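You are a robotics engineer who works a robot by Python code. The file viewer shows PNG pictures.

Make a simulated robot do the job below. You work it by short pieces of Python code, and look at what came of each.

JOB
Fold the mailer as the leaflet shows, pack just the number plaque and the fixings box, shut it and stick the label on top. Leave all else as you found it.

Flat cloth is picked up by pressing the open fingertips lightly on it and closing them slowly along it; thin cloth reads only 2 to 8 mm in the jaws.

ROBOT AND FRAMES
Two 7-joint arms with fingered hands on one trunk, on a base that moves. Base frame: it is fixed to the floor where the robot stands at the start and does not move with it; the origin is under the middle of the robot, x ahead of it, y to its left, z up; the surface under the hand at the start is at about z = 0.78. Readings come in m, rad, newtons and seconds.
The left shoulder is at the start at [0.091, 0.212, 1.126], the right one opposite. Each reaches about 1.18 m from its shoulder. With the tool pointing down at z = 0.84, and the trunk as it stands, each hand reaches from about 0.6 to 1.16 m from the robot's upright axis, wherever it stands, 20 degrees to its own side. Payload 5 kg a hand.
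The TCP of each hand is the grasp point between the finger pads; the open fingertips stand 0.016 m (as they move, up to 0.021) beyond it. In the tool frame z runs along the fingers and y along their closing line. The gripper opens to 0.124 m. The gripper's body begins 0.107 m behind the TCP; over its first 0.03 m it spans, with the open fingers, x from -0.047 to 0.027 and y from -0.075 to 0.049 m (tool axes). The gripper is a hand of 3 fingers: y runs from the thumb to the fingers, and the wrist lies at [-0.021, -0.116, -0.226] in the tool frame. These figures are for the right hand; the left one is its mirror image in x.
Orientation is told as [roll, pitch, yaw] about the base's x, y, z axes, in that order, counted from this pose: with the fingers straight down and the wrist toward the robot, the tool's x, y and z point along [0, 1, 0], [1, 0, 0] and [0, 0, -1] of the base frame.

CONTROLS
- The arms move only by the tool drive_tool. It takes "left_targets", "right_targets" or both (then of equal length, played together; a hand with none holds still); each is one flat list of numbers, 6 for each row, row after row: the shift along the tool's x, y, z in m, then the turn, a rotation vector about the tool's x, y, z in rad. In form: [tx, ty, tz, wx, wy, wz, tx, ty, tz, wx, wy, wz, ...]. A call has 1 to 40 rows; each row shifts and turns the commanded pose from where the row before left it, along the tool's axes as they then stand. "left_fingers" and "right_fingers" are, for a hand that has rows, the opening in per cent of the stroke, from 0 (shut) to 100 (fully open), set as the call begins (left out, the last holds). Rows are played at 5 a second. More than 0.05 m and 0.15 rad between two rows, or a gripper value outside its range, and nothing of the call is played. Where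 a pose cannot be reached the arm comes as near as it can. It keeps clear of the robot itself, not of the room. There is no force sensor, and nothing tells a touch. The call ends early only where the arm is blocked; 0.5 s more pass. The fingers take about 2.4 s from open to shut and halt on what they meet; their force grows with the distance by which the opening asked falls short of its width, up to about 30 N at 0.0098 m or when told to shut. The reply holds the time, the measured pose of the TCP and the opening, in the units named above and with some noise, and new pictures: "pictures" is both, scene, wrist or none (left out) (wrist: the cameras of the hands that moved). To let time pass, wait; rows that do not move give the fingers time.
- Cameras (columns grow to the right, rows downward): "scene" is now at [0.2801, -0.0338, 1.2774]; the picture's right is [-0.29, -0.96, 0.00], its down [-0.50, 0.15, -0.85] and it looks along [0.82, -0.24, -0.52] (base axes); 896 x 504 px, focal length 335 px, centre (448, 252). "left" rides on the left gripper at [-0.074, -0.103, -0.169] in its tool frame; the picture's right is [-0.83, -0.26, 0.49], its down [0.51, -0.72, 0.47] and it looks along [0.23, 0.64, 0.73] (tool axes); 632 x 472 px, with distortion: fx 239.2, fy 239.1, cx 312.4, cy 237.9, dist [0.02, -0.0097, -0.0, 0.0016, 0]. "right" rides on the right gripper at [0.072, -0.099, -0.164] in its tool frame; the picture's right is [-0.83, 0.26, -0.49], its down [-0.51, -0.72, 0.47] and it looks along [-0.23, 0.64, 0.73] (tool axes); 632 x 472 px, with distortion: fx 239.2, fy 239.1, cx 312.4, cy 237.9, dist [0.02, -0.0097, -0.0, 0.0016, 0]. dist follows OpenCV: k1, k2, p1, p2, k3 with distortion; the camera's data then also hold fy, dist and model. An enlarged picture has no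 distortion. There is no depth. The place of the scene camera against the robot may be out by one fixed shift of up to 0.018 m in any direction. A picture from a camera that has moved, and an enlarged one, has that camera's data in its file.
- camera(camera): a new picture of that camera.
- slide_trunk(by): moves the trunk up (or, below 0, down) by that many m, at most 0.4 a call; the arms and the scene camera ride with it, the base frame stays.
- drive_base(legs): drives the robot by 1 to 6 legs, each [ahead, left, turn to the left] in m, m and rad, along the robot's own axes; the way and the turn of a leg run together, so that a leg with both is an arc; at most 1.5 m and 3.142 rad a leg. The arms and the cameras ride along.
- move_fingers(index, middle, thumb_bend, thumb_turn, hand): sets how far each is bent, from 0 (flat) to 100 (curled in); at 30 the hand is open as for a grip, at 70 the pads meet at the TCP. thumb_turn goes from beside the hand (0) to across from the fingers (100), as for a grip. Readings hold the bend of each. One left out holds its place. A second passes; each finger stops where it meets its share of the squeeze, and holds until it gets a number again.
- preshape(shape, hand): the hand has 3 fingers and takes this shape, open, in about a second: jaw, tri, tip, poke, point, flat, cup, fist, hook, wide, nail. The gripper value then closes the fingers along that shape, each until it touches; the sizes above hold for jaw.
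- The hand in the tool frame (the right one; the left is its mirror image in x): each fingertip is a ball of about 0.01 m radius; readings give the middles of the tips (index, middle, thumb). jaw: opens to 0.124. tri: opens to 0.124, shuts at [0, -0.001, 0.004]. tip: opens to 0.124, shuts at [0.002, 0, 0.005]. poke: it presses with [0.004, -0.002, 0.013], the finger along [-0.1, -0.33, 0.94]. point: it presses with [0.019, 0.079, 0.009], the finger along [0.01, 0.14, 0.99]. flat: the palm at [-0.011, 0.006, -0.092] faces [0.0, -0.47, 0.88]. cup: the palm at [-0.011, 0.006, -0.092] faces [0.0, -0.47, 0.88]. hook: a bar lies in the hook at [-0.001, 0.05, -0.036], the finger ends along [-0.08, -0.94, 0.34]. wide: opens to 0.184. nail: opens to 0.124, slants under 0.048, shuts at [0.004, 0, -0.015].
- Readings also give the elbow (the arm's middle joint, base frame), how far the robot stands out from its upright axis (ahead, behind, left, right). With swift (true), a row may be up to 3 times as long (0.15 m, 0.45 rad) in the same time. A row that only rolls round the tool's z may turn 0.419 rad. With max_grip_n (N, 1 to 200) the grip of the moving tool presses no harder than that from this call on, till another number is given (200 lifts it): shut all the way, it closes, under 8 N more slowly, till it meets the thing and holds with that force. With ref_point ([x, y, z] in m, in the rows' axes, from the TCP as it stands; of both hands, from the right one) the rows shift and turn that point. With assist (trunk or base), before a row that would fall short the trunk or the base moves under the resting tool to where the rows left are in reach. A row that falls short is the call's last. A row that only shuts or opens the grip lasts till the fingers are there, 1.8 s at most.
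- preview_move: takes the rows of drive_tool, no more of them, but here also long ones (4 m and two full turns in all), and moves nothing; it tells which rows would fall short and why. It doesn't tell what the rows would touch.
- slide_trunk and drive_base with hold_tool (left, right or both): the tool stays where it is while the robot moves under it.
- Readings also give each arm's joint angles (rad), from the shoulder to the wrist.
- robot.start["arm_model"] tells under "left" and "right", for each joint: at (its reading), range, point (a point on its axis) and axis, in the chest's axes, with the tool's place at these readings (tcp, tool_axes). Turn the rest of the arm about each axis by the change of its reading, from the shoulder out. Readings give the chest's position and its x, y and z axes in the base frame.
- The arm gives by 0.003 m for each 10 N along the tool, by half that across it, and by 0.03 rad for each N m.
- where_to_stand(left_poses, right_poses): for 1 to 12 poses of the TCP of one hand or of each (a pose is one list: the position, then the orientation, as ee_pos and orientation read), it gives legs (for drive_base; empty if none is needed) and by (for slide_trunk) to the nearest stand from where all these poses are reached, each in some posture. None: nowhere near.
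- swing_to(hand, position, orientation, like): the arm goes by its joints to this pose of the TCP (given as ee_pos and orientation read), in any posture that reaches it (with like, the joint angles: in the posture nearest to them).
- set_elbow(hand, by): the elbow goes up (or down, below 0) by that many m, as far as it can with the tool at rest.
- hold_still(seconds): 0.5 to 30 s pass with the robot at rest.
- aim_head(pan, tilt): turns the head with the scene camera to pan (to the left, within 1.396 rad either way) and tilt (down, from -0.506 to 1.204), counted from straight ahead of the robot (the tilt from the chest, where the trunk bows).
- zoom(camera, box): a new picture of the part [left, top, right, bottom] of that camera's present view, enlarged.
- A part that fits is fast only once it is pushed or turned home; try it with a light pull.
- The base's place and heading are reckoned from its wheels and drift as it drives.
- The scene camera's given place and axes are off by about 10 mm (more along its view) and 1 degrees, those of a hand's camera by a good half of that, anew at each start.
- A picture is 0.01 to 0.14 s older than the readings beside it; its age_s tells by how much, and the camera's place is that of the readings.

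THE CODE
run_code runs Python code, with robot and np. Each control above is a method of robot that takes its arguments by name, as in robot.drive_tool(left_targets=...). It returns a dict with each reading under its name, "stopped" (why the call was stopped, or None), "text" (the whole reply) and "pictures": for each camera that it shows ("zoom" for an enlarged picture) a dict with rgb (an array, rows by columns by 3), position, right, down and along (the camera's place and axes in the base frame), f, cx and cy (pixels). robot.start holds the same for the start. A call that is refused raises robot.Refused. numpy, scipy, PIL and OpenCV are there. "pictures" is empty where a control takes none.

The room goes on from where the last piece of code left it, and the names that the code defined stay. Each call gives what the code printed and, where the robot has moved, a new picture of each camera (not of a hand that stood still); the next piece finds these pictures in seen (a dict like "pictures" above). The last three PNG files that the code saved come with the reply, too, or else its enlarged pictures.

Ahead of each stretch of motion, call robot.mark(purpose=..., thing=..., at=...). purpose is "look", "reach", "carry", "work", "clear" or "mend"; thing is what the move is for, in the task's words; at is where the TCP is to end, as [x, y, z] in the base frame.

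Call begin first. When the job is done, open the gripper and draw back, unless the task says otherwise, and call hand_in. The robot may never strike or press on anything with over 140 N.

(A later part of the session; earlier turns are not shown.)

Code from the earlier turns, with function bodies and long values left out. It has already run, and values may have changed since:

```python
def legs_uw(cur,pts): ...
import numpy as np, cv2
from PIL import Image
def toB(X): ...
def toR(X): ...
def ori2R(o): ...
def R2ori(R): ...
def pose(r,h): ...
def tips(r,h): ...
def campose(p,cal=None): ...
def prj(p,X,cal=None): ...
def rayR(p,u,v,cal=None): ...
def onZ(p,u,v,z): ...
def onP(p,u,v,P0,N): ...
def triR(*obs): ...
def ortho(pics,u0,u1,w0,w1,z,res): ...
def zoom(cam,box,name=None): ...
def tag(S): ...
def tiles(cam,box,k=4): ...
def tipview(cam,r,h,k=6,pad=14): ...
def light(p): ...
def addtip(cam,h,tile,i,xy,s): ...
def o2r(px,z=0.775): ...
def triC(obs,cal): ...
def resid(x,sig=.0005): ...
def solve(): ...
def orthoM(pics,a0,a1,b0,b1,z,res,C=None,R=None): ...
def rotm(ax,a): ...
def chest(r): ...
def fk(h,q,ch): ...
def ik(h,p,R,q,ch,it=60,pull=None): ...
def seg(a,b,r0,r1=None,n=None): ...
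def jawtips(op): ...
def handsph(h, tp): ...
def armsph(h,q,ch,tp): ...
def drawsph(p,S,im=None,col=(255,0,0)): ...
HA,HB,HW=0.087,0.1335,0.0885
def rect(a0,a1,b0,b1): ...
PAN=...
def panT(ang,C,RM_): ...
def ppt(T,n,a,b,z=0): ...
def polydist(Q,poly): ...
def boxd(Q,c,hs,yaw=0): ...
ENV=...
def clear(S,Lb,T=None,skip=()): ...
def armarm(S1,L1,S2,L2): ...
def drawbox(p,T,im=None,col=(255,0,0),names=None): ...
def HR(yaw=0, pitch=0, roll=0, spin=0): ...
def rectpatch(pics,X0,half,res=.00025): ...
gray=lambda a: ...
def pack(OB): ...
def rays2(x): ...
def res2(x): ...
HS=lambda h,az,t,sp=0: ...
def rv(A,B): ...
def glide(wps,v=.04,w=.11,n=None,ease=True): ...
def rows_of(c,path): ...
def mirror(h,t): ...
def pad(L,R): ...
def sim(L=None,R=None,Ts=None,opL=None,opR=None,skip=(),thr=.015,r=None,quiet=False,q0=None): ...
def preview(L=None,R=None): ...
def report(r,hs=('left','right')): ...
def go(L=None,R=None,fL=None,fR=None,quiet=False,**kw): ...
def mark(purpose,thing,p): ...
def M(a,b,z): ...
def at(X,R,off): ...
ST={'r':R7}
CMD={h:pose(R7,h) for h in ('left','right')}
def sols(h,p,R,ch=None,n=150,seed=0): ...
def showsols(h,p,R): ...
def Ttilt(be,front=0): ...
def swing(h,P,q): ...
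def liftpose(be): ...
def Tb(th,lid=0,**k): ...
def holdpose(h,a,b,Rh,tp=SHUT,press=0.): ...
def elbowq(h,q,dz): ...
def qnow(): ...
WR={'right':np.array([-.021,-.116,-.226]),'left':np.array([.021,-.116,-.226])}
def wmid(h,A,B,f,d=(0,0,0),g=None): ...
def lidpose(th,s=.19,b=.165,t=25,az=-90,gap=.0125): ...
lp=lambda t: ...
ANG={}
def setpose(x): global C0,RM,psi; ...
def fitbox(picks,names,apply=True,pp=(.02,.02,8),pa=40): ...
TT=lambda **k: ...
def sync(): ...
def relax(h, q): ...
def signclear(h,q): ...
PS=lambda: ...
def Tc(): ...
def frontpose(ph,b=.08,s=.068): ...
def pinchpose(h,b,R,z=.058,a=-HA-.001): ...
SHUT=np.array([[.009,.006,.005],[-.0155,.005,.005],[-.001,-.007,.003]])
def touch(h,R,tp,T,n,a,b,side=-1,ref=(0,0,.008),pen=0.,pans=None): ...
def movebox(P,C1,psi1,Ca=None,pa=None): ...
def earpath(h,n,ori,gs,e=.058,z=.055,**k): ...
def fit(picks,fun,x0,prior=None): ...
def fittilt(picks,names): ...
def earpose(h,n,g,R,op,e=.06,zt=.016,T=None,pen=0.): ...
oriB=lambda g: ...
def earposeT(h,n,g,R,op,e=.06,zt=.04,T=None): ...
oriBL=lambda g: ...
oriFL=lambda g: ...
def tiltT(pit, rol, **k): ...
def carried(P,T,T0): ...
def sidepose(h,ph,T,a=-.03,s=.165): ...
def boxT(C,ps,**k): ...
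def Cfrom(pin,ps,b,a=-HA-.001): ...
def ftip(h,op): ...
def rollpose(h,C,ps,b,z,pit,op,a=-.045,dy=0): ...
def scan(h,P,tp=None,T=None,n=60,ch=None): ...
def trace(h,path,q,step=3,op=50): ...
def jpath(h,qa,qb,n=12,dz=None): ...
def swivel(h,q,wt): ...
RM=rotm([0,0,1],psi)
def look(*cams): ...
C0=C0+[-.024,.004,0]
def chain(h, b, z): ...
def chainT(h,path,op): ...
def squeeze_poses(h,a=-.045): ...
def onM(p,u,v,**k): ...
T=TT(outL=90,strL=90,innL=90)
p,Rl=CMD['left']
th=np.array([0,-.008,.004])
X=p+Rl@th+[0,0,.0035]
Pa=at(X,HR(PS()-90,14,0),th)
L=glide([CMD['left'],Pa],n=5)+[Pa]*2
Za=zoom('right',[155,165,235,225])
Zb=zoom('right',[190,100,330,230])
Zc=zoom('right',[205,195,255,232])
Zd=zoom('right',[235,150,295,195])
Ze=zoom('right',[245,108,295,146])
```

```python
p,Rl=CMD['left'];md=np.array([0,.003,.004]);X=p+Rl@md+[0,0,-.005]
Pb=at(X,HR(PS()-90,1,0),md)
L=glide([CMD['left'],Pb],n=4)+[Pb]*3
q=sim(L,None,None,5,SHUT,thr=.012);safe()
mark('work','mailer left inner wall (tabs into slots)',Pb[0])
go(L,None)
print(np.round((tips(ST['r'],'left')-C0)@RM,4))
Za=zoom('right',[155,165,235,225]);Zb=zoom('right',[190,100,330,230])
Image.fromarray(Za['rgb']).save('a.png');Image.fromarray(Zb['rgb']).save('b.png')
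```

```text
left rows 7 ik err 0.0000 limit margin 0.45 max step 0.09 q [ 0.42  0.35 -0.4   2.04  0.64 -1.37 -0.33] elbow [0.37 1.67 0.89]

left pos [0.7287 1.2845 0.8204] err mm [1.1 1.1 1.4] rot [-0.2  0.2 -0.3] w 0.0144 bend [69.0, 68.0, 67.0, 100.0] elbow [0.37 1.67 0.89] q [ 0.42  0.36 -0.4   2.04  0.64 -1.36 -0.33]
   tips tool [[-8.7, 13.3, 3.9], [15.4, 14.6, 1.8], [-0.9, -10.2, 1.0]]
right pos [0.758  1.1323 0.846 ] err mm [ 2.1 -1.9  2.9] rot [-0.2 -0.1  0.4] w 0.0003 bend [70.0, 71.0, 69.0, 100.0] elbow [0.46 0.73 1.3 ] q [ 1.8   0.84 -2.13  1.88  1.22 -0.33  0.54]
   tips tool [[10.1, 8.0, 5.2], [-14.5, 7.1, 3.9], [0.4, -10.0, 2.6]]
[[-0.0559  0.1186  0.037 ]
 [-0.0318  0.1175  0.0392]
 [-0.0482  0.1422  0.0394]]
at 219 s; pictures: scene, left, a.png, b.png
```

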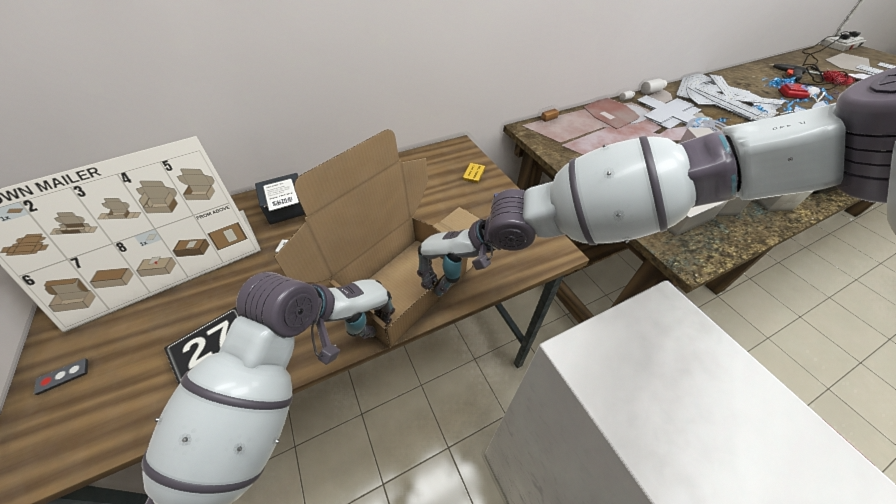

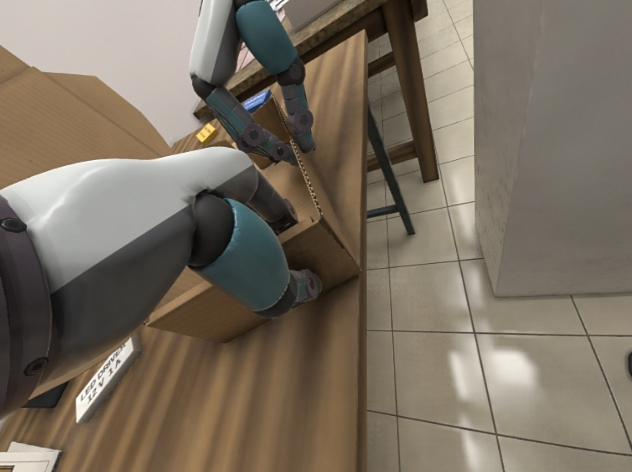

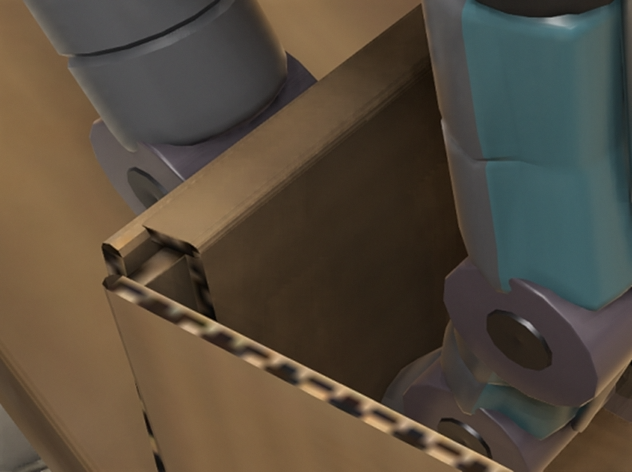

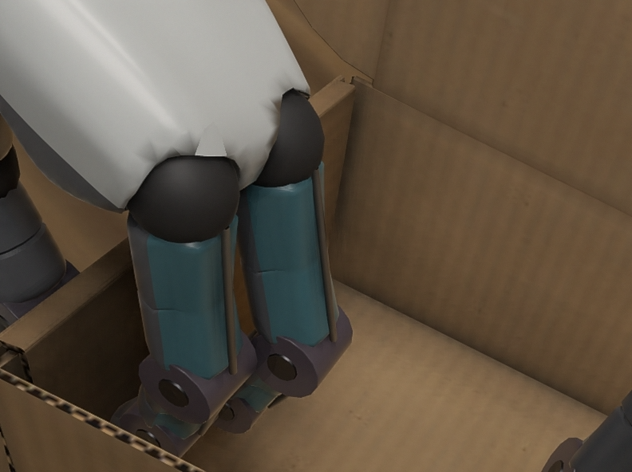

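```python
print('strip',onM(Za,147,230,a=-.0845),onM(Za,197,249,a=-.0845))
mark('clear','mailer left side wall',CMD['left'][0])
go([CMD['left']]*2,None,fL=24)
Za=zoom('right',[155,165,235,225]);Zb=zoom('right',[190,100,330,230])
Image.fromarray(Za['rgb']).save('a.png');Image.fromarray(Zb['rgb']).save('b.png')
```

```text
strip [-0.0845  0.1324  0.0887] [-0.0845  0.126   0.0897]
left pos [0.7276 1.2833 0.8191] err mm [-0.  -0.   0.1] rot [ 0.1  0.2 -0.1] w 0.0299 bend [61.0, 61.0, 60.0, 100.0] elbow [0.37 1.67 0.89] q [ 0.43  0.36 -0.41  2.04  0.64 -1.37 -0.33]
   tips tool [[-7.5, 23.8, 5.1], [15.6, 24.7, 4.0], [-0.2, -25.1, 2.8]]
right pos [0.7577 1.1326 0.846 ] err mm [ 1.9 -1.6  2.9] rot [-0.2 -0.1  0.4] w 0.0003 bend [70.0, 71.0, 70.0, 100.0] elbow [0.46 0.73 1.3 ] q [ 1.8   0.84 -2.13  1.88  1.22 -0.33  0.54]
   tips tool [[10.1, 8.0, 5.2], [-14.5, 7.1, 3.9], [0.4, -10.0, 2.6]]
at 220 s; pictures: scene, left, a.png, b.png
```

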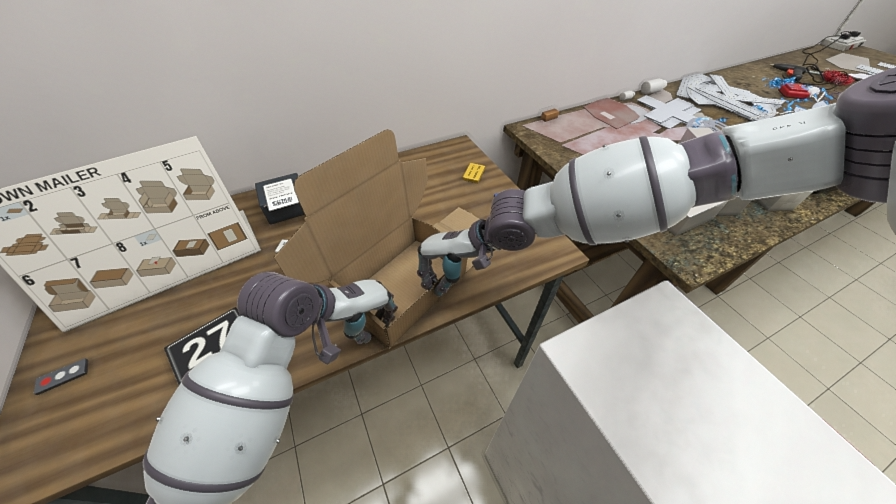

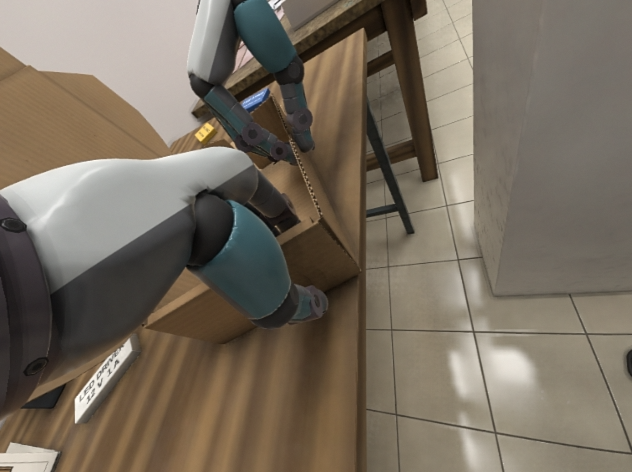

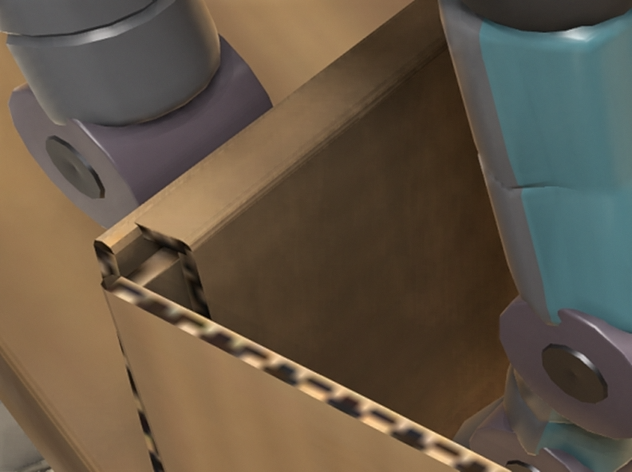

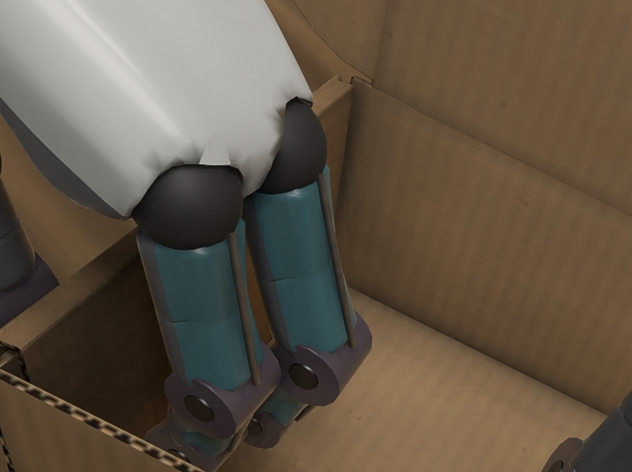

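```python
ANG.update(outL=90,strL=90,innL=90,efL=90,ebL=90,back=88,front=87)
ch=chest(ST['r'])
RROLL=[(.345,.052,50,0),(.298,.056,50,0),(.276,.078,48,20),(.255,.097,46,40),(.212,.128,44,50),(.16,.148,40,50),(.109,.147,32,50),(.083,.129,25,50),(.069,.1005,18,50),(.0675,.074,12,50),(.0925,.046,7,26),(.1205,.031,2,0)]
for ps,C in ((-30,(.92,1.27)),(-20,(.90,1.27)),(-10,(.88,1.27)),(-20,(.88,1.33)),(0,(.86,1.30))):
    C=np.r_[C,C0[2]]
    W=[rollpose('right',C,ps,*x) for x in RROLL]
    up=(CMD['right'][0]+[0,0,.06],CMD['right'][1])
    R=glide([CMD['right'],up,(W[0][0]+[0,0,.08],W[0][1]),W[0]])+glide(W)
    Lp=at(C+rotm([0,0,1],np.radians(ps))@[-HA,.012,.058],HR(ps,0,-14),[0,0,.008])
    Lg=pinchpose('left',.012,HR(PS(),0,-14))
    L=glide([CMD['left'],(CMD['left'][0]+[0,0,.085],CMD['left'][1]),(Lg[0]+[0,0,.06],Lg[1]),Lg])+glide([Lg,Lp])
    print('==',ps,C);T=boxT(C,ps)
    Q=np.array([ppt(T,n,*p) for n in('base','innR') for p in PAN[n][3]]+[ppt(T,'base',a,HB) for a in np.linspace(-HA,HA,9)]);print({n:round(float(boxd(Q,*ENV[n]).min()),3) for n in('plaque','strip','driver')})
    q=sim(None,R,None,24,0,thr=.05,skip=('table',));q2=sim(L,None,None,24,0,thr=.05,q0=dict(left=qnow()['left'],right=q['right']),skip=('table',),quiet=False)
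```

```text
== -30 [0.92   1.27   0.7798]
{'plaque': 0.125, 'strip': 0.197, 'driver': 0.007}
right rows 28 ik err 0.0002 limit margin 0.29 max step 0.58 q [ 1.15  0.71 -1.24  1.71  1.27 -0.84 -0.38] elbow [0.43 0.78 1.1 ]
R/fore/sign -101@16; R/cam/sign -25@14; R/elbow/sign -17@16; R/wrist/sign -3@14; R/upper/sign -2@16; R/palm/sign 35@14; LR/fing/fing 43@26
left rows 33 ik err 0.0002 limit margin 0.25 max step 0.13 q [ 0.61  0.48 -0.42  1.86  0.69 -1.24  0.26] elbow [0.45 1.71 0.94]
LR/fing/fing -20@24; LR/fing/palm -9@23; LR/tip/thumb -5@18; LR/fing/thumb -2@19
== -20 [0.9    1.27   0.7798]
{'plaque': 0.113, 'strip': 0.166, 'driver': 0.006}
right rows 28 ik err 0.0002 limit margin 0.33 max step 0.54 q [ 1.11  0.7  -1.15  1.65  1.43 -0.95 -0.68] elbow [0.43 0.79 1.08]
R/fore/sign -93@16; R/elbow/sign -8@16; R/upper/sign 7@16; R/cam/sign 30@14; LR/fing/fing 44@26
left rows 31 ik err 0.0002 limit margin 0.25 max step 0.14 q [ 0.53  0.43 -0.41  1.96  0.48 -1.29  0.47] elbow [0.42 1.69 0.91]
LR/fing/fing -11@23; LR/fing/palm -1@16
== -10 [0.88   1.27   0.7798]
{'plaque': 0.114, 'strip': 0.145, 'driver': 0.029}
right rows 29 ik err 0.0001 limit margin 0.38 max step 0.50 q [ 1.13  0.68 -1.14  1.58  1.56 -1.05 -0.93] elbow [0.43 0.79 1.09]
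R/fore/sign -60@17; R/elbow/sign 11@17; R/upper/sign 26@17; LR/fing/fing 49@26
left rows 29 ik err 0.0002 limit margin 0.25 max step 0.15 q [ 0.46  0.36 -0.42  2.05  0.27 -1.36  0.64] elbow [0.39 1.66 0.9 ]
LR/fing/fing -6@22; LR/fing/palm -0@18
== -20 [0.88   1.33   0.7798]
{'plaque': 0.05, 'strip': 0.226, 'driver': 0.034}
right rows 28 ik err 0.0002 limit margin 0.34 max step 0.51 q [ 1.15  0.66 -1.25  1.72  1.34 -0.89 -0.52] elbow [0.45 0.8  1.09]
R/fore/sign -99@16; R/elbow/sign -13@16; R/upper/sign 2@16; LR/fing/fing 2@22; R/cam/sign 13@14; LR/fing/tip 14@21
left rows 31 ik err 0.0002 limit margin 0.25 max step 0.15 q [ 0.44  0.53 -0.34  2.03  0.56 -1.26  0.44] elbow [0.39 1.74 0.93]
LR/fing/palm -38@14; LR/fing/thumb -31@19; LR/fing/fing -7@25
== 0 [0.86   1.3    0.7798]
{'plaque': 0.097, 'strip': 0.171, 'driver': 0.088}
right rows 30 ik err 0.0002 limit margin 0.24 max step 0.45 q [ 1.27  0.65 -1.32  1.51  1.72 -1.05 -1.1 ] elbow [0.47 0.8  1.12]
R/fore/sign 2@18; LR/fing/fing 31@27; R/elbow/sign 44@18
left rows 28 ik err 0.0002 limit margin 0.25 max step 0.14 q [ 0.38  0.31 -0.39  2.13  0.1  -1.43  0.77] elbow [0.35 1.65 0.88]
LR/fing/fing -12@22; LR/fing/palm -3@21
at 220 s; pictures: none, as the robot has not moved
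```

```python
for ps,C in ((-10,(.88,1.27)),(0,(.88,1.25)),(0,(.86,1.32)),(10,(.86,1.25)),(10,(.85,1.33))):
    C=np.r_[C,C0[2]]
    W=[rollpose('right',C,ps,*x) for x in RROLL];print('==',ps,C,np.round(W[0][0]+W[0][1]@WR['right'],2))
    scan('right',W[0],jawtips(0),n=40)
```

```text
== -10 [0.88   1.27   0.7798] [0.75 0.68 0.89]
   [ 0.72  0.49 -0.06  0.99  1.97 -1.77 -1.7 ] elb [0.35 0.86 0.97] lim 0.24 clr -0.076 (np.str_('fore'), 'sign')
   [ 0.77  0.68 -0.46  0.99  2.32 -1.6  -1.81] elb [0.34 0.8  1.01] lim 0.41 clr -0.062 (np.str_('fore'), 'sign')
   [ 0.78  0.68 -0.47  0.99 -0.81  1.6   1.33] elb [0.34 0.79 1.01] lim 0.41 clr -0.061 (np.str_('fore'), 'sign')
   [ 0.9   0.79 -0.84  0.99 -0.53  1.5   1.21] elb [0.35 0.76 1.06] lim 0.51 clr -0.039 (np.str_('fore'), 'sign')
   [ 1.03  0.85 -1.14  0.99 -0.32  1.45  1.1 ] elb [0.36 0.74 1.09] lim 0.56 clr -0.019 (np.str_('fore'), 'sign')
   [ 1.52  0.82 -2.18  0.99  0.37  1.46  0.74] elb [0.44 0.73 1.2 ] lim 0.38 clr 0.045 (np.str_('fore'), 'sign')
== 0 [0.88   1.25   0.7798] [0.85 0.64 0.89]
== 0 [0.86   1.32   0.7798] [0.83 0.71 0.89]
   [ 0.99  0.55 -0.62  0.72 -0.87  1.78  1.26] elb [0.43 0.84 1.04] lim 0.23 clr -0.010 (np.str_('fore'), 'sign')
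   [ 1.08  0.62 -0.97  0.72 -0.59  1.7   1.17] elb [0.44 0.81 1.07] lim 0.31 clr 0.013 (np.str_('fore'), 'sign')
   [ 1.19  0.66 -1.29  0.72 -0.35  1.65  1.08] elb [0.45 0.8  1.1 ] lim 0.35 clr 0.037 (np.str_('fore'), 'sign')
   [ 1.51  0.62 -2.21  0.72  0.36  1.66  0.8 ] elb [0.51 0.8  1.18] lim 0.35 clr 0.045 (np.str_('wrist'), 'table')
== 10 [0.86   1.25   0.7798] [0.94 0.65 0.89]
== 10 [0.85   1.33   0.7798] [0.93 0.73 0.89]
at 220 s; pictures: none, as the robot has not moved
```

```python
def toelb(h,q,dz=.3,lim3=2.12):
    # raise the elbow until joint 3 nears its limit
    ch=chest(ST['r']);q=np.array(q,float);x,R,P,A=fk(h,q,ch)
    for i in range(400):
        if abs(abs(q[2])-lim3)<.02: break
        _,_,P,A=fk(h,q,ch);J=np.concatenate([np.cross(A,x-P),A],1).T;n=np.linalg.svd(J)[2][-1]
        q,_=ik(h,x,R,q+n*np.sign(n[2])*np.sign(-lim3-q[2])*.015,ch)
    return q
RROLL=[(.345,.062,50,0),(.294,.066,50,0),(.272,.084,48,20),(.250,.102,46,40),(.212,.128,44,50),(.16,.148,40,50),(.109,.147,32,50),(.083,.129,25,50),(.069,.1005,18,50),(.0675,.074,12,50),(.0925,.046,7,26),(.1205,.031,2,0)]
for ps,C,dy in ((-5,(.865,1.32),10),(0,(.86,1.32),15),(0,(.86,1.35),10)):
    C=np.r_[C,C0[2]]
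    W=[rollpose('right',C,ps,*x,dy=dy*min(1,x[2]/40)) for x in RROLL];print('==',ps,C,np.round(W[0][0]+W[0][1]@WR['right'],2))
    q,e=ik('right',*W[0],[1.51,.62,-2.1,.8,.36,1.6,.8],ch);q=toelb('right',q,lim3=2.0)
    trace('right',glide(W),q,2,20)
```

```text
== -5 [0.865  1.32   0.7798] [0.74 0.72 0.9 ]
0 [ 1.48  0.88 -2.01  1.17  0.31  1.23  0.77] elb [0.42 0.72 1.2 ] e 0.000 clr 0.030 fore sign
2 [ 1.54  0.89 -2.02  1.35  0.29  1.04  0.78] elb [0.42 0.72 1.22] e 0.000 clr 0.050 fore sign
4 [ 1.66  0.89 -2.05  1.55  0.25  0.8   0.86] elb [0.43 0.71 1.26] e 0.000 clr 0.100 fore sign
6 [ 1.81  0.78 -2.15  1.66  0.17  0.57  1.01] elb [0.48 0.74 1.3 ] e 0.000 clr 0.147 cam sign
8 [ 1.84  0.66 -2.17  1.65 -0.18  0.45  1.36] elb [0.53 0.78 1.31] e 0.000 clr 0.169 cam sign
10 [ 1.82  0.58 -2.18  1.59 -0.59  0.46  1.73] elb [0.55 0.81 1.3 ] e 0.000 clr 0.179 cam sign
12 [ 1.81  0.56 -2.17  1.58 -0.8   0.51  1.9 ] elb [0.56 0.82 1.3 ] e 0.000 clr 0.182 cam sign
== 0 [0.86   1.32   0.7798] [0.76 0.72 0.9 ]
0 [ 1.48  0.83 -2.01  1.08  0.32  1.27  0.8 ] elb [0.44 0.73 1.19] e 0.000 clr 0.042 fore sign
2 [ 1.55  0.86 -2.03  1.29  0.3   1.07  0.8 ] elb [0.44 0.72 1.22] e 0.000 clr 0.063 fore sign
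4 [ 1.67  0.88 -2.06  1.52  0.26  0.81  0.87] elb [0.44 0.72 1.26] e 0.000 clr 0.107 fore sign
6 [ 1.82  0.76 -2.17  1.63  0.17  0.6   1.02] elb [0.49 0.75 1.3 ] e 0.000 clr 0.155 cam sign
8 [ 1.84  0.65 -2.17  1.61 -0.19  0.52  1.35] elb [0.53 0.78 1.31] e 0.000 clr 0.176 cam sign
10 [ 1.82  0.56 -2.18  1.54 -0.55  0.54  1.64] elb [0.56 0.82 1.3 ] e 0.000 clr 0.189 cam sign
12 [ 1.81  0.54 -2.17  1.52 -0.72  0.58  1.76] elb [0.56 0.82 1.3 ] e 0.000 clr 0.194 cam sign
== 0 [0.86   1.35   0.7798] [0.79 0.75 0.9 ]
0 [ 1.48  0.78 -2.01  1.06  0.28  1.31  0.82] elb [0.46 0.75 1.19] e 0.000 clr 0.055 fore sign
2 [ 1.55  0.8  -2.03  1.26  0.26  1.11  0.83] elb [0.46 0.74 1.21] e 0.000 clr 0.076 fore sign
4 [ 1.67  0.81 -2.06  1.48  0.22  0.87  0.9 ] elb [0.47 0.74 1.25] e 0.000 clr 0.122 fore sign
6 [ 1.81  0.71 -2.16  1.6   0.14  0.64  1.03] elb [0.51 0.77 1.3 ] e 0.000 clr 0.168 cam sign
8 [ 1.84  0.59 -2.17  1.6  -0.17  0.52  1.34] elb [0.55 0.8  1.31] e 0.000 clr 0.188 cam sign
10 [ 1.81  0.52 -2.17  1.54 -0.56  0.53  1.67] elb [0.57 0.83 1.3 ] e 0.000 clr 0.198 cam sign
12 [ 1.81  0.5  -2.17  1.53 -0.73  0.56  1.81] elb [0.58 0.84 1.3 ] e 0.000 clr 0.201 cam sign
at 220 s; pictures: none, as the robot has not moved
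```

```python
C2=np.r_[.855,1.32,C0[2]];PS2=0
Lg=pinchpose('left',.012,HR(PS(),0,-14),a=-HA-.002)
Lu=(CMD['left'][0]+[0,0,.08],CMD['left'][1]);Lm=(Lu[0]+[.0,0,.018],HR(-25,0,-8))
L=glide([CMD['left'],Lu,Lm]);Ru=(CMD['right'][0]+CMD['right'][1]@[0,0,-.065],CMD['right'][1])
R=[CMD['right']]*3+glide([CMD['right'],Ru,(Ru[0]+[.01,-.04,.012],Ru[1])],n=len(L)-3)
q=sim(L,R,TT(),24,20,thr=.03)
Rw=rollpose('right',C2,PS2,.39,.13,42,0,dy=15)
qw,e=ik('right',*Rw,[1.51,.7,-2.1,1.1,.3,1.2,.8],ch);qw=toelb('right',qw,lim3=2.05);print(np.round(qw,2),e,Rw[0])
def jcheck(h,qa,qb,op,T,qo=None):
    for t in np.linspace(0,1,7):
        q_=qa+(qb-qa)*t;S_,Lb=armsph(h,q_,chest(ST['r']),jawtips(op));c=clear(S_,Lb,T);print(np.round(fk(h,q_,chest(ST['r']))[0],3),sorted([(round(v,3),str(k[0]),k[1]) for k,v in c.items()])[:2])
jcheck('right',q['right'],qw,20,TT())
L2=glide([Lm,(Lg[0]+Lg[1]@[0,0,-.06],Lg[1]),Lg])
q2=sim(L2,None,TT(),24,20,thr=.03,q0=dict(left=q['left'],right=qw))
```

```text
left rows 11 ik err 0.0001 limit margin 0.27 max step 0.08 q [ 0.43  0.21 -0.34  2.24  0.27 -1.63  0.29] elbow [0.36 1.6  0.87]
right rows 11 ik err 0.0001 limit margin 0.40 max step 0.10 q [ 1.95  0.93 -2.15  1.89  1.62 -0.4   0.16] elbow [0.43 0.7  1.35]
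R/tip/front 9@0; L/tip/innL 9@0; L/fing/innL 10@0; R/fing/front 11@0; L/fing/strL 11@1; L/tip/outL 12@1; L/thumb/outL 13@1; R/thumb/front 13@4; L/thumb/strL 13@1; L/tip/efL 14@0; L/tip/strL 15@1; L/fing/efL 15@0; L/thumb/efL 16@0; L/fing/outL 18@0; L/thumb/innL 21@1; L/fing/front 21@0; L/tip/front 22@0
[ 1.67  0.96 -2.07  1.21  0.18  1.19  0.94] 8.701203102288909e-06 [0.803  0.9184 0.9085]
[0.775 1.081 0.918] [(0.031, 'tip', 'front'), (0.041, 'fing', 'front')]
[0.86  1.046 0.925] [(0.038, 'tip', 'efR'), (0.044, 'tip', 'front')]
[0.913 1.015 0.943] [(0.078, 'tip', 'flR'), (0.079, 'tip', 'efR')]
[0.931 0.992 0.958] [(0.08, 'tip', 'flR'), (0.085, 'fing', 'flR')]
[0.915 0.974 0.958] [(0.102, 'tip', 'flR'), (0.109, 'fing', 'flR')]
[0.871 0.953 0.94 ] [(0.105, 'tip', 'efR'), (0.106, 'tip', 'front')]
[0.803 0.918 0.909] [(0.092, 'tip', 'front'), (0.093, 'tip', 'efR')]
left rows 12 ik err 0.0002 limit margin 0.26 max step 0.12 q [ 0.43 -0.05 -0.64  1.95 -0.51 -1.67  1.22] elbow [0.34 1.47 0.87]
L/thumb/front 12@10; L/tip/front 12@10; L/fing/front 18@11; L/tip/strL 28@0; L/tip/innL 28@0
at 220 s; pictures: none, as the robot has not moved
```

```python
q=sim(L,R,TT(),24,20,quiet=True);safe()
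mark('clear','mailer left side wall and front wall',Lm[0])
go(L,R,fR=20,quiet=True)
mark('reach','mailer right side wall',Rw[0])
swing('right',Rw,qw)
S=look('scene','left','right')
Zs=zoom('scene',[300,190,520,365]);drawbox(Zs,TT()).save('a.png');drawbox(S['left'],TT()).resize((1264,944)).save('b.png')
```

```text
None , tilt: [-0.251, 0.848]
left pos [0.7286 1.2841 0.9182] err mm [1.  0.8 1.2] rot [-0.1  0.1 -0. ] w 0.03 bend [61.0, 61.0, 60.0, 100.0] elbow [0.37 1.61 0.88] q [ 0.44  0.24 -0.36  2.24  0.29 -1.62  0.32]
   tips tool [[-7.5, 23.8, 5.1], [15.6, 24.7, 4.0], [-0.2, -25.1, 2.8]]
right pos [0.8039 0.9194 0.9095] err mm [0.9 1.  1. ] rot [ 0.2  0.1 -0.1] w 0.026 bend [62.0, 62.0, 61.0, 100.0] elbow [0.4  0.69 1.25] q [ 1.63  0.97 -2.01  1.21  0.14  1.19  0.97]
   tips tool [[9.1, 22.0, 4.8], [-14.9, 21.5, 5.1], [0.1, -23.2, 3.5]]
at 226 s; pictures: scene, right, left, a.png, b.png
```

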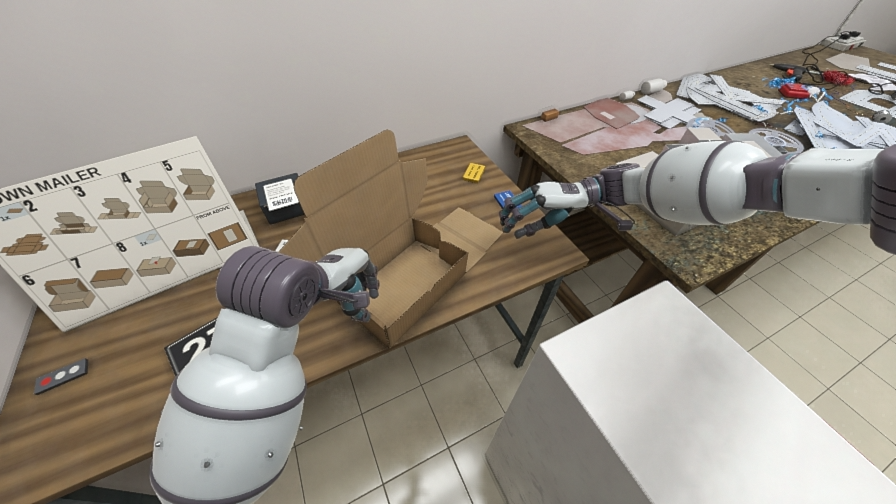

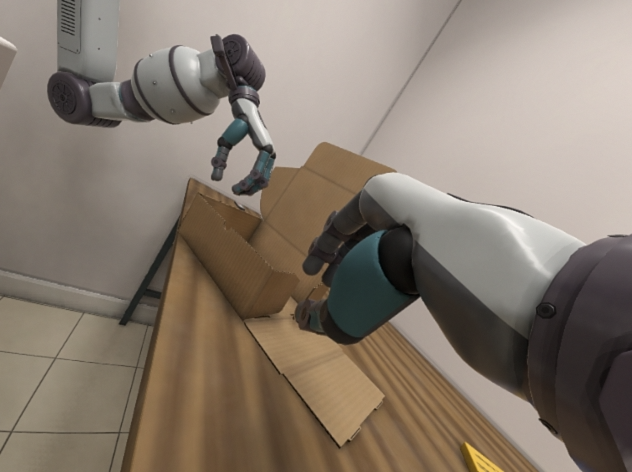

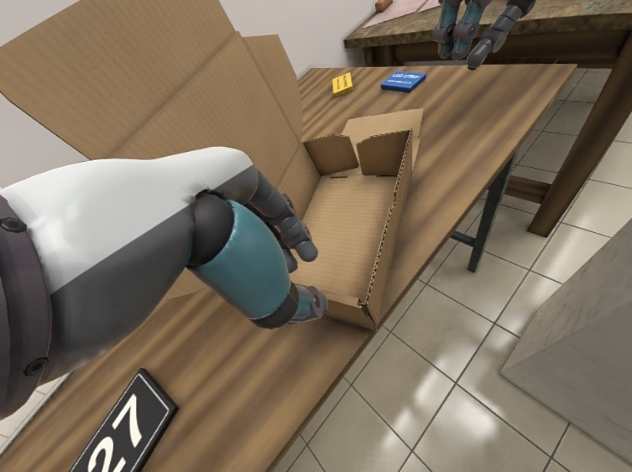

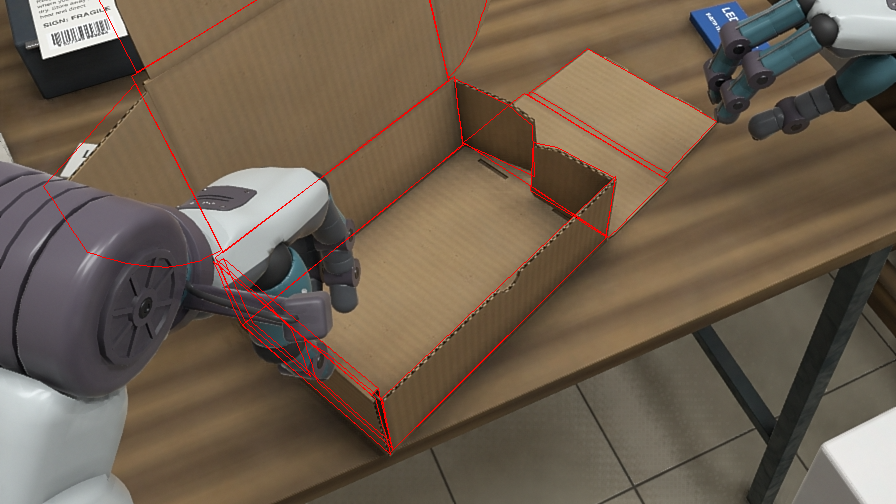

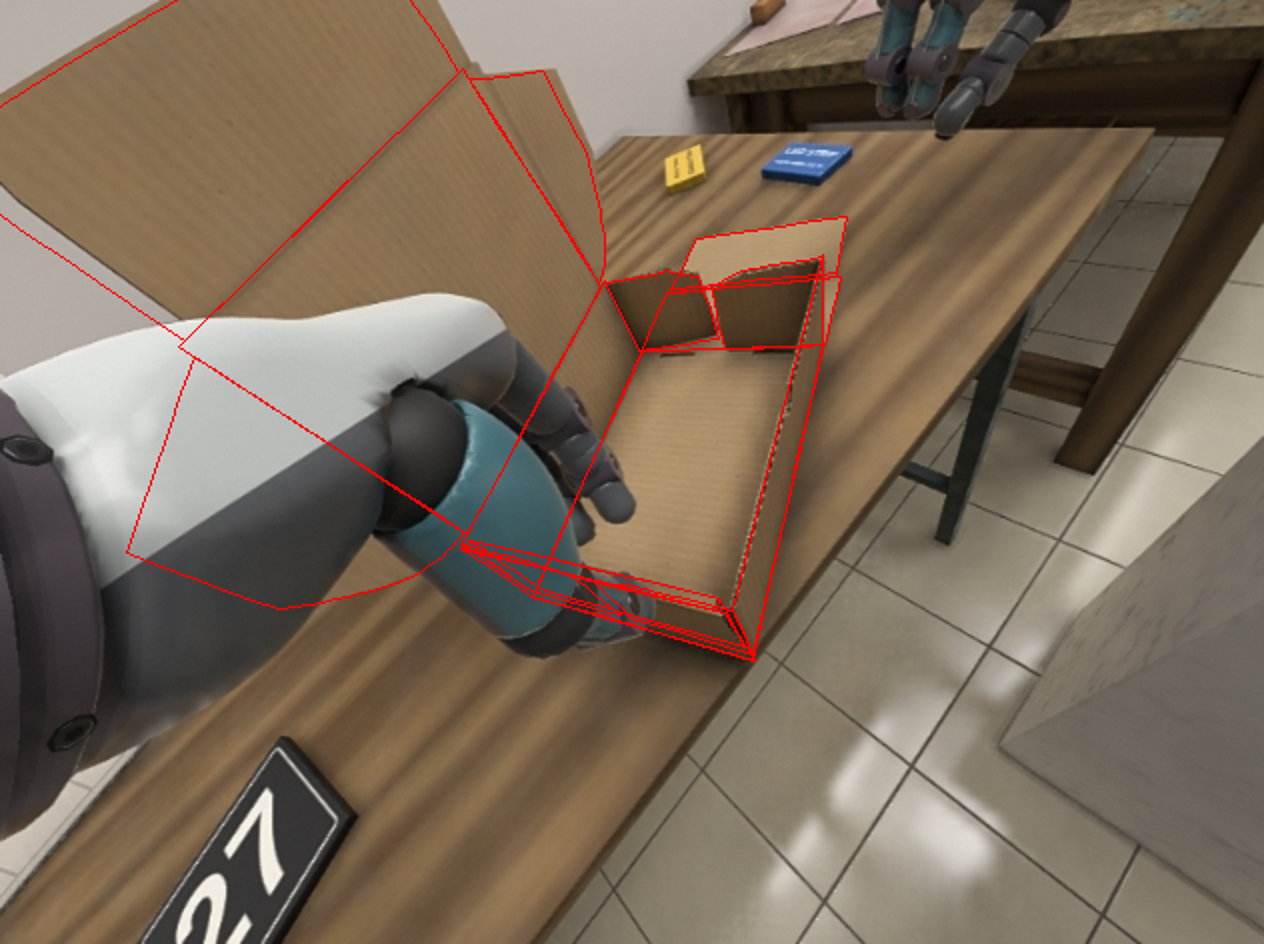

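```python
ANG.update(front=88,back=88.5)
Lg=pinchpose('left',.014,HR(PS(),0,-14),z=.056,a=-HA-.002)
L2=glide([CMD['left'],(Lg[0]+Lg[1]@[0,0,-.062],Lg[1]),Lg])
q=sim(L2,None,TT(),24,20,thr=.02);safe()
def tiltG(C,ps,pit,rol,**k):
    Rm=rotm([0,0,1],np.radians(ps))
    Rr=rotm([1,0,0],np.radians(rol));pr_=np.array([0,-np.sign(rol)*HB,0]);Rp=rotm([0,1,0],np.radians(pit));pp_=np.array([HA,0,0])
    R=Rr@Rp;t=Rr@(pp_-Rp@pp_-pr_)+pr_
    return panT({**ANG,**k},C+Rm@t,Rm@R)
T0=TT();Ta=tiltG(C2+[0,-.01,0],2,1.5,-1);Tb=tiltG(C2,-3,8,-11,front=86)
La=carried(Lg,Ta,T0);Lb_=carried(Lg,Tb,T0)
print(np.round(ppt(Tb,'innR',-.05,-.316),3),np.round(Lb_[0],3))
L3=glide([Lg,La,Lb_],v=.03,w=.07)
q2=sim(L3,None,None,0,20,thr=.03,q0=q)
mark('reach','mailer front wall',Lg[0])
go(L2,None,quiet=True)
go([Lg],None,fL=0,max_grip_n=28)
```

```text
left rows 12 ik err 0.0002 limit margin 0.26 max step 0.14 q [ 0.42 -0.05 -0.64  1.95 -0.52 -1.66  1.22] elbow [0.34 1.47 0.87]
L/thumb/front 14@10; L/tip/front 14@10; L/fing/front 17@11
[0.79  1.019 0.884] [0.776 1.359 0.888]
left rows 12 ik err 0.0002 limit margin 0.35 max step 0.12 q [ 0.38  0.39 -0.2   2.15  0.5  -1.44  0.71] elbow [0.36 1.69 0.9 ]

left pos [0.7479 1.1614 0.846 ] err mm [ 2.3 -0.9  2.4] rot [-0.1  0.  -0.2] w 0.0012 bend [71.0, 71.0, 68.0, 100.0] elbow [0.39 1.51 0.88] q [ 0.53  0.06 -0.75  1.95 -0.4  -1.74  1.36]
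   tips tool [[-7.3, 4.7, 5.1], [15.0, 5.9, 2.5], [-0.4, -12.6, 2.8]]
right pos [0.8032 0.9183 0.9082] err mm [ 0.2 -0.1 -0.3] rot [ 0.2  0.2 -0.1] w 0.026 bend [62.0, 62.0, 61.0, 100.0] elbow [0.4  0.69 1.25] q [ 1.63  0.97 -2.01  1.22  0.14  1.19  0.97]
   tips tool [[9.1, 22.0, 4.8], [-14.9, 21.5, 5.1], [0.1, -23.2, 3.5]]
at 230 s; pictures: scene, left
```

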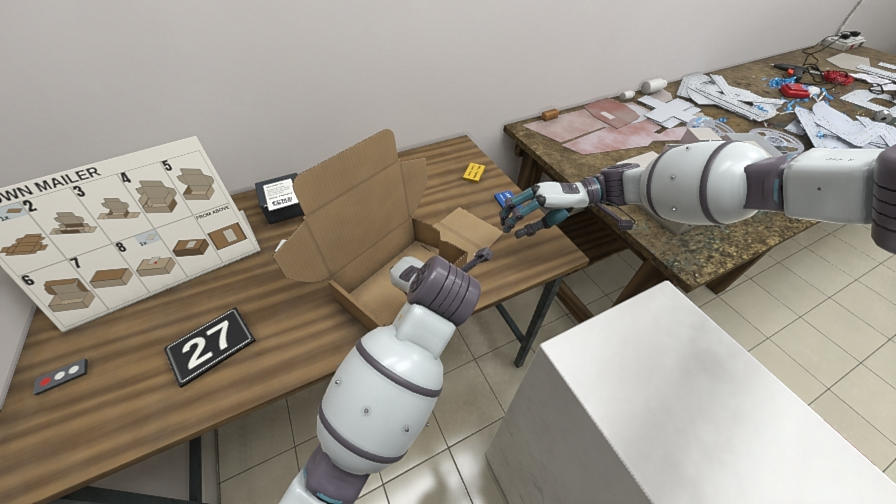

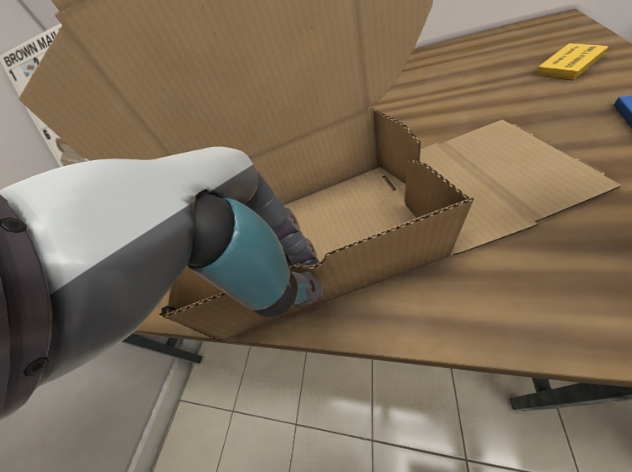

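```python
Zfix1=zoom('left',[525,28,620,98]);Zpl1=zoom('scene',[150,300,270,392]);Zfix0=zoom('scene',[445,150,535,220])
q=sim(L3,[Rw],Tb,0,0,thr=.03,skip=('front','base','efL','innL','strL','outL'));safe()
mark('work','mailer (slide and tip it so the right side wall can be lifted)',Lb_[0])
go(L3,[Rw],fR=0)
S=look('scene','left','right')
Zs=zoom('scene',[250,190,530,400]);drawbox(Zs,Tb).save('a.png');drawbox(S['left'],Tb).resize((1264,944)).save('b.png');drawbox(S['right'],Tb).resize((1264,944)).save('c.png')
```

```text
left rows 12 ik err 0.0002 limit margin 0.34 max step 0.14 q [ 0.38  0.39 -0.2   2.15  0.5  -1.44  0.71] elbow [0.36 1.69 0.89]
right rows 12 ik err 0.0000 limit margin 0.56 max step 0.00 q [ 1.63  0.97 -2.01  1.22  0.14  1.19  0.97] elbow [0.4  0.69 1.25]
L/fing/efR -14@1; L/fing/outR -13@0; L/palm/efR -6@1; L/tip/outR 7@1; L/tip/efR 11@2; L/thumb/outR 14@1; L/thumb/efR 17@2
left pos [0.7763 1.3595 0.8884] err mm [ 0.   0.4 -0.1] rot [ 0.1  0.3 -0.2] w 0.0 bend [70.0, 71.0, 68.0, 100.0] elbow [0.39 1.77 0.94] q [ 0.44  0.6  -0.37  2.15  0.56 -1.32  0.91]
   tips tool [[-8.1, 3.8, 4.7], [16.0, 6.4, 3.1], [-0.4, -12.6, 2.8]]
right pos [0.8033 0.9181 0.9081] err mm [ 0.3 -0.3 -0.4] rot [ 0.2  0.2 -0.1] w 0.0 bend [71.0, 72.0, 71.0, 100.0] elbow [0.4  0.69 1.25] q [ 1.63  0.97 -2.01  1.22  0.14  1.19  0.97]
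   tips tool [[8.2, 5.0, 4.7], [-14.6, 2.3, 2.7], [-1.4, -6.8, 2.0]]
at 233 s; pictures: scene, right, left, a.png, b.png, c.png
```

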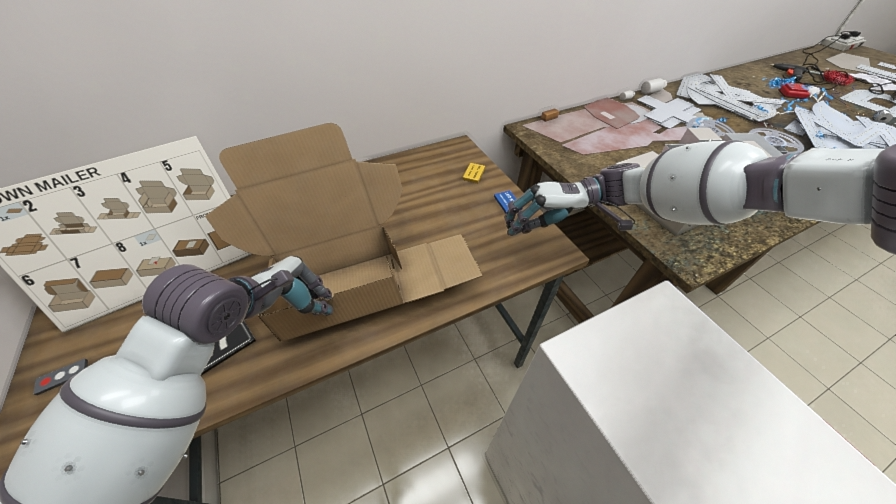

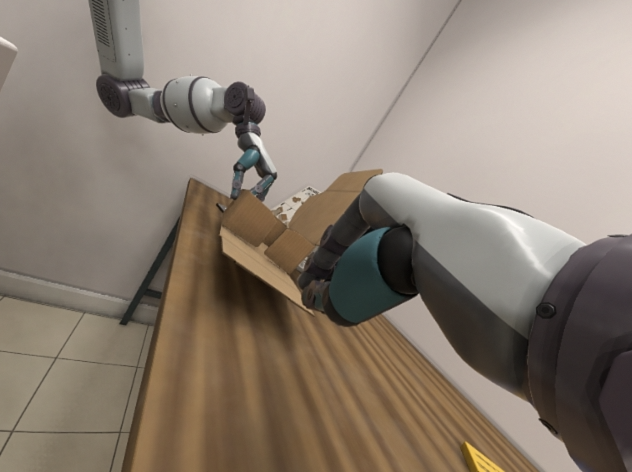

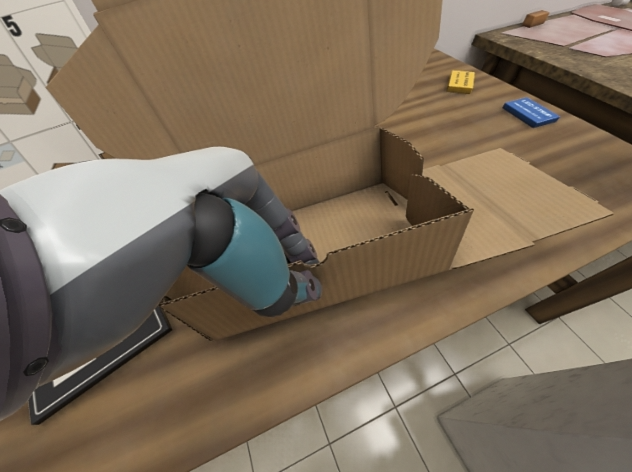

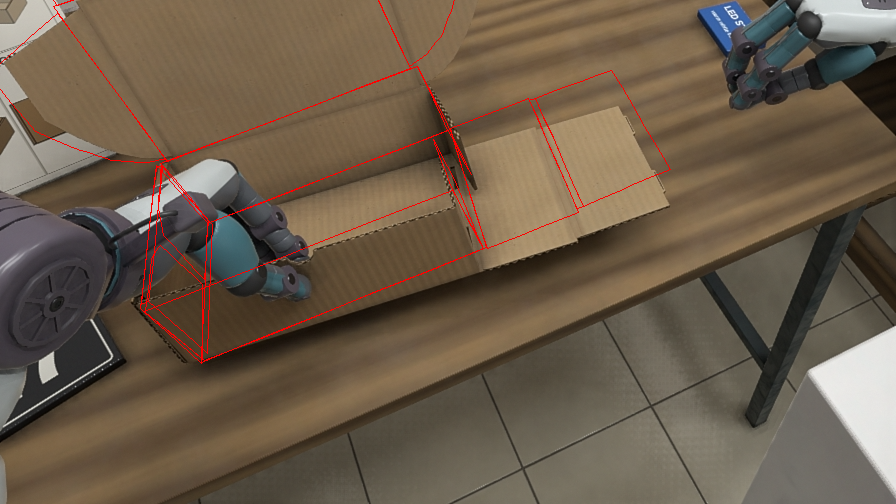

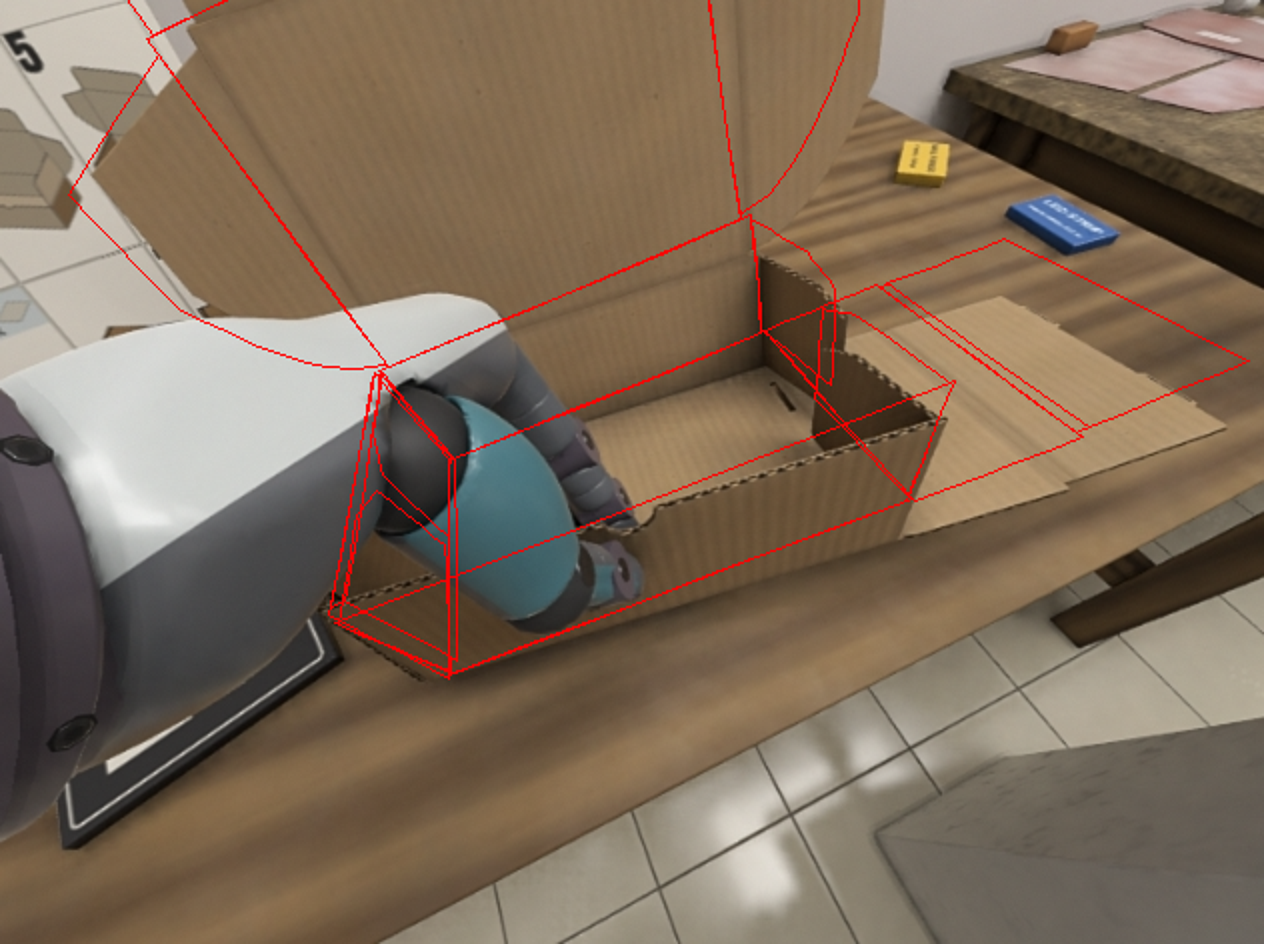

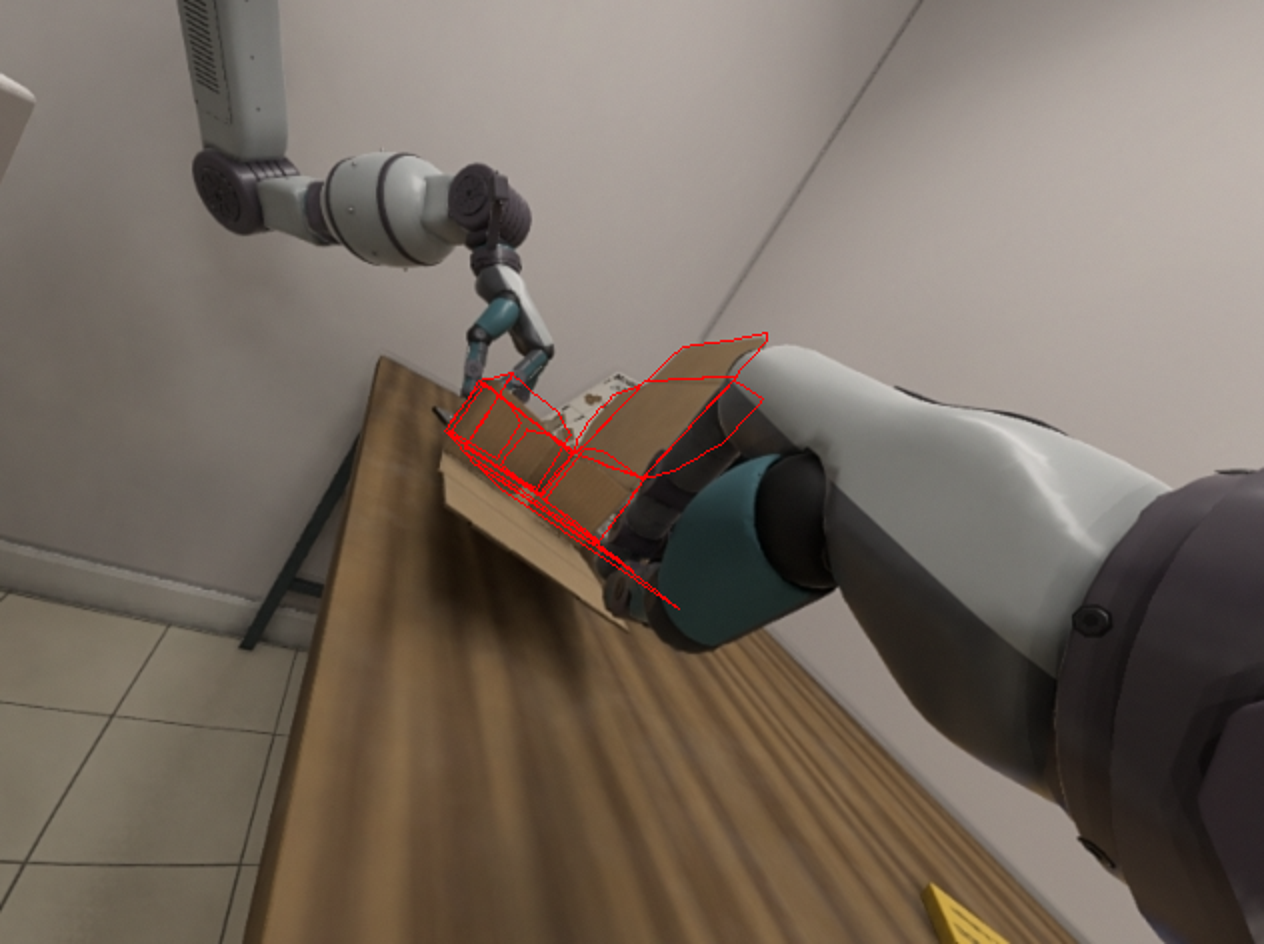

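```python
Lp_,Rp_=S['left'],S['right']
Ef,e1=triR((Zs,668,207),(Lp_,612,213),(Rp_,222,250));Eb,e2=triR((Zs,619,106),(Lp_,501,148),(Rp_,313,315));print(Ef,e1,Eb,e2)
C0=C2.copy();psi=0.;RM=np.eye(3)
pk=[(Zs,668,207,'innR',-.0815,-.316),(Zs,619,106,'innR',.0815,-.316),(Lp_,612,213,'innR',-.0815,-.316),(Lp_,501,148,'innR',.0815,-.316),(Rp_,222,250,'innR',-.0815,-.316),(Rp_,313,315,'innR',.0815,-.316),
(Zs,484,268,'base',-HA,-HB),(Lp_,451,268,'base',-HA,-HB),(Lp_,472,209,'front',-HA-HW,-.1305),(Zs,134,301,'front',-HA-HW,.1305),(Zs,187,363,'base',-HA,HB),(Lp_,211,340,'base',-HA,HB),(Lp_,380,128,'back',HA+HW,-.1305),(Zs,431,86,'back',HA+HW,-.1305)]
x,Tn=fittilt(pk,['front','back','outR'])
drawbox(Zs,Tn).save('a.png')
```

```text
[0.7376 1.0327 0.8637] [0.0009, 0.0022, 0.0015] [0.8942 1.0116 0.8355] [0.0018, 0.0013, 0.0022]
fit [-0.0058  0.0118  0.0293 -7.3615 10.6804 -6.9875 87.4877 88.0876  0.7178] res mm [2.  0.9 3.4 0.7 1.5 4.4 3.2 1.1 0.7 0.9 1.9 0.6 1.6 2.4]
at 233 s; pictures: a.png
```

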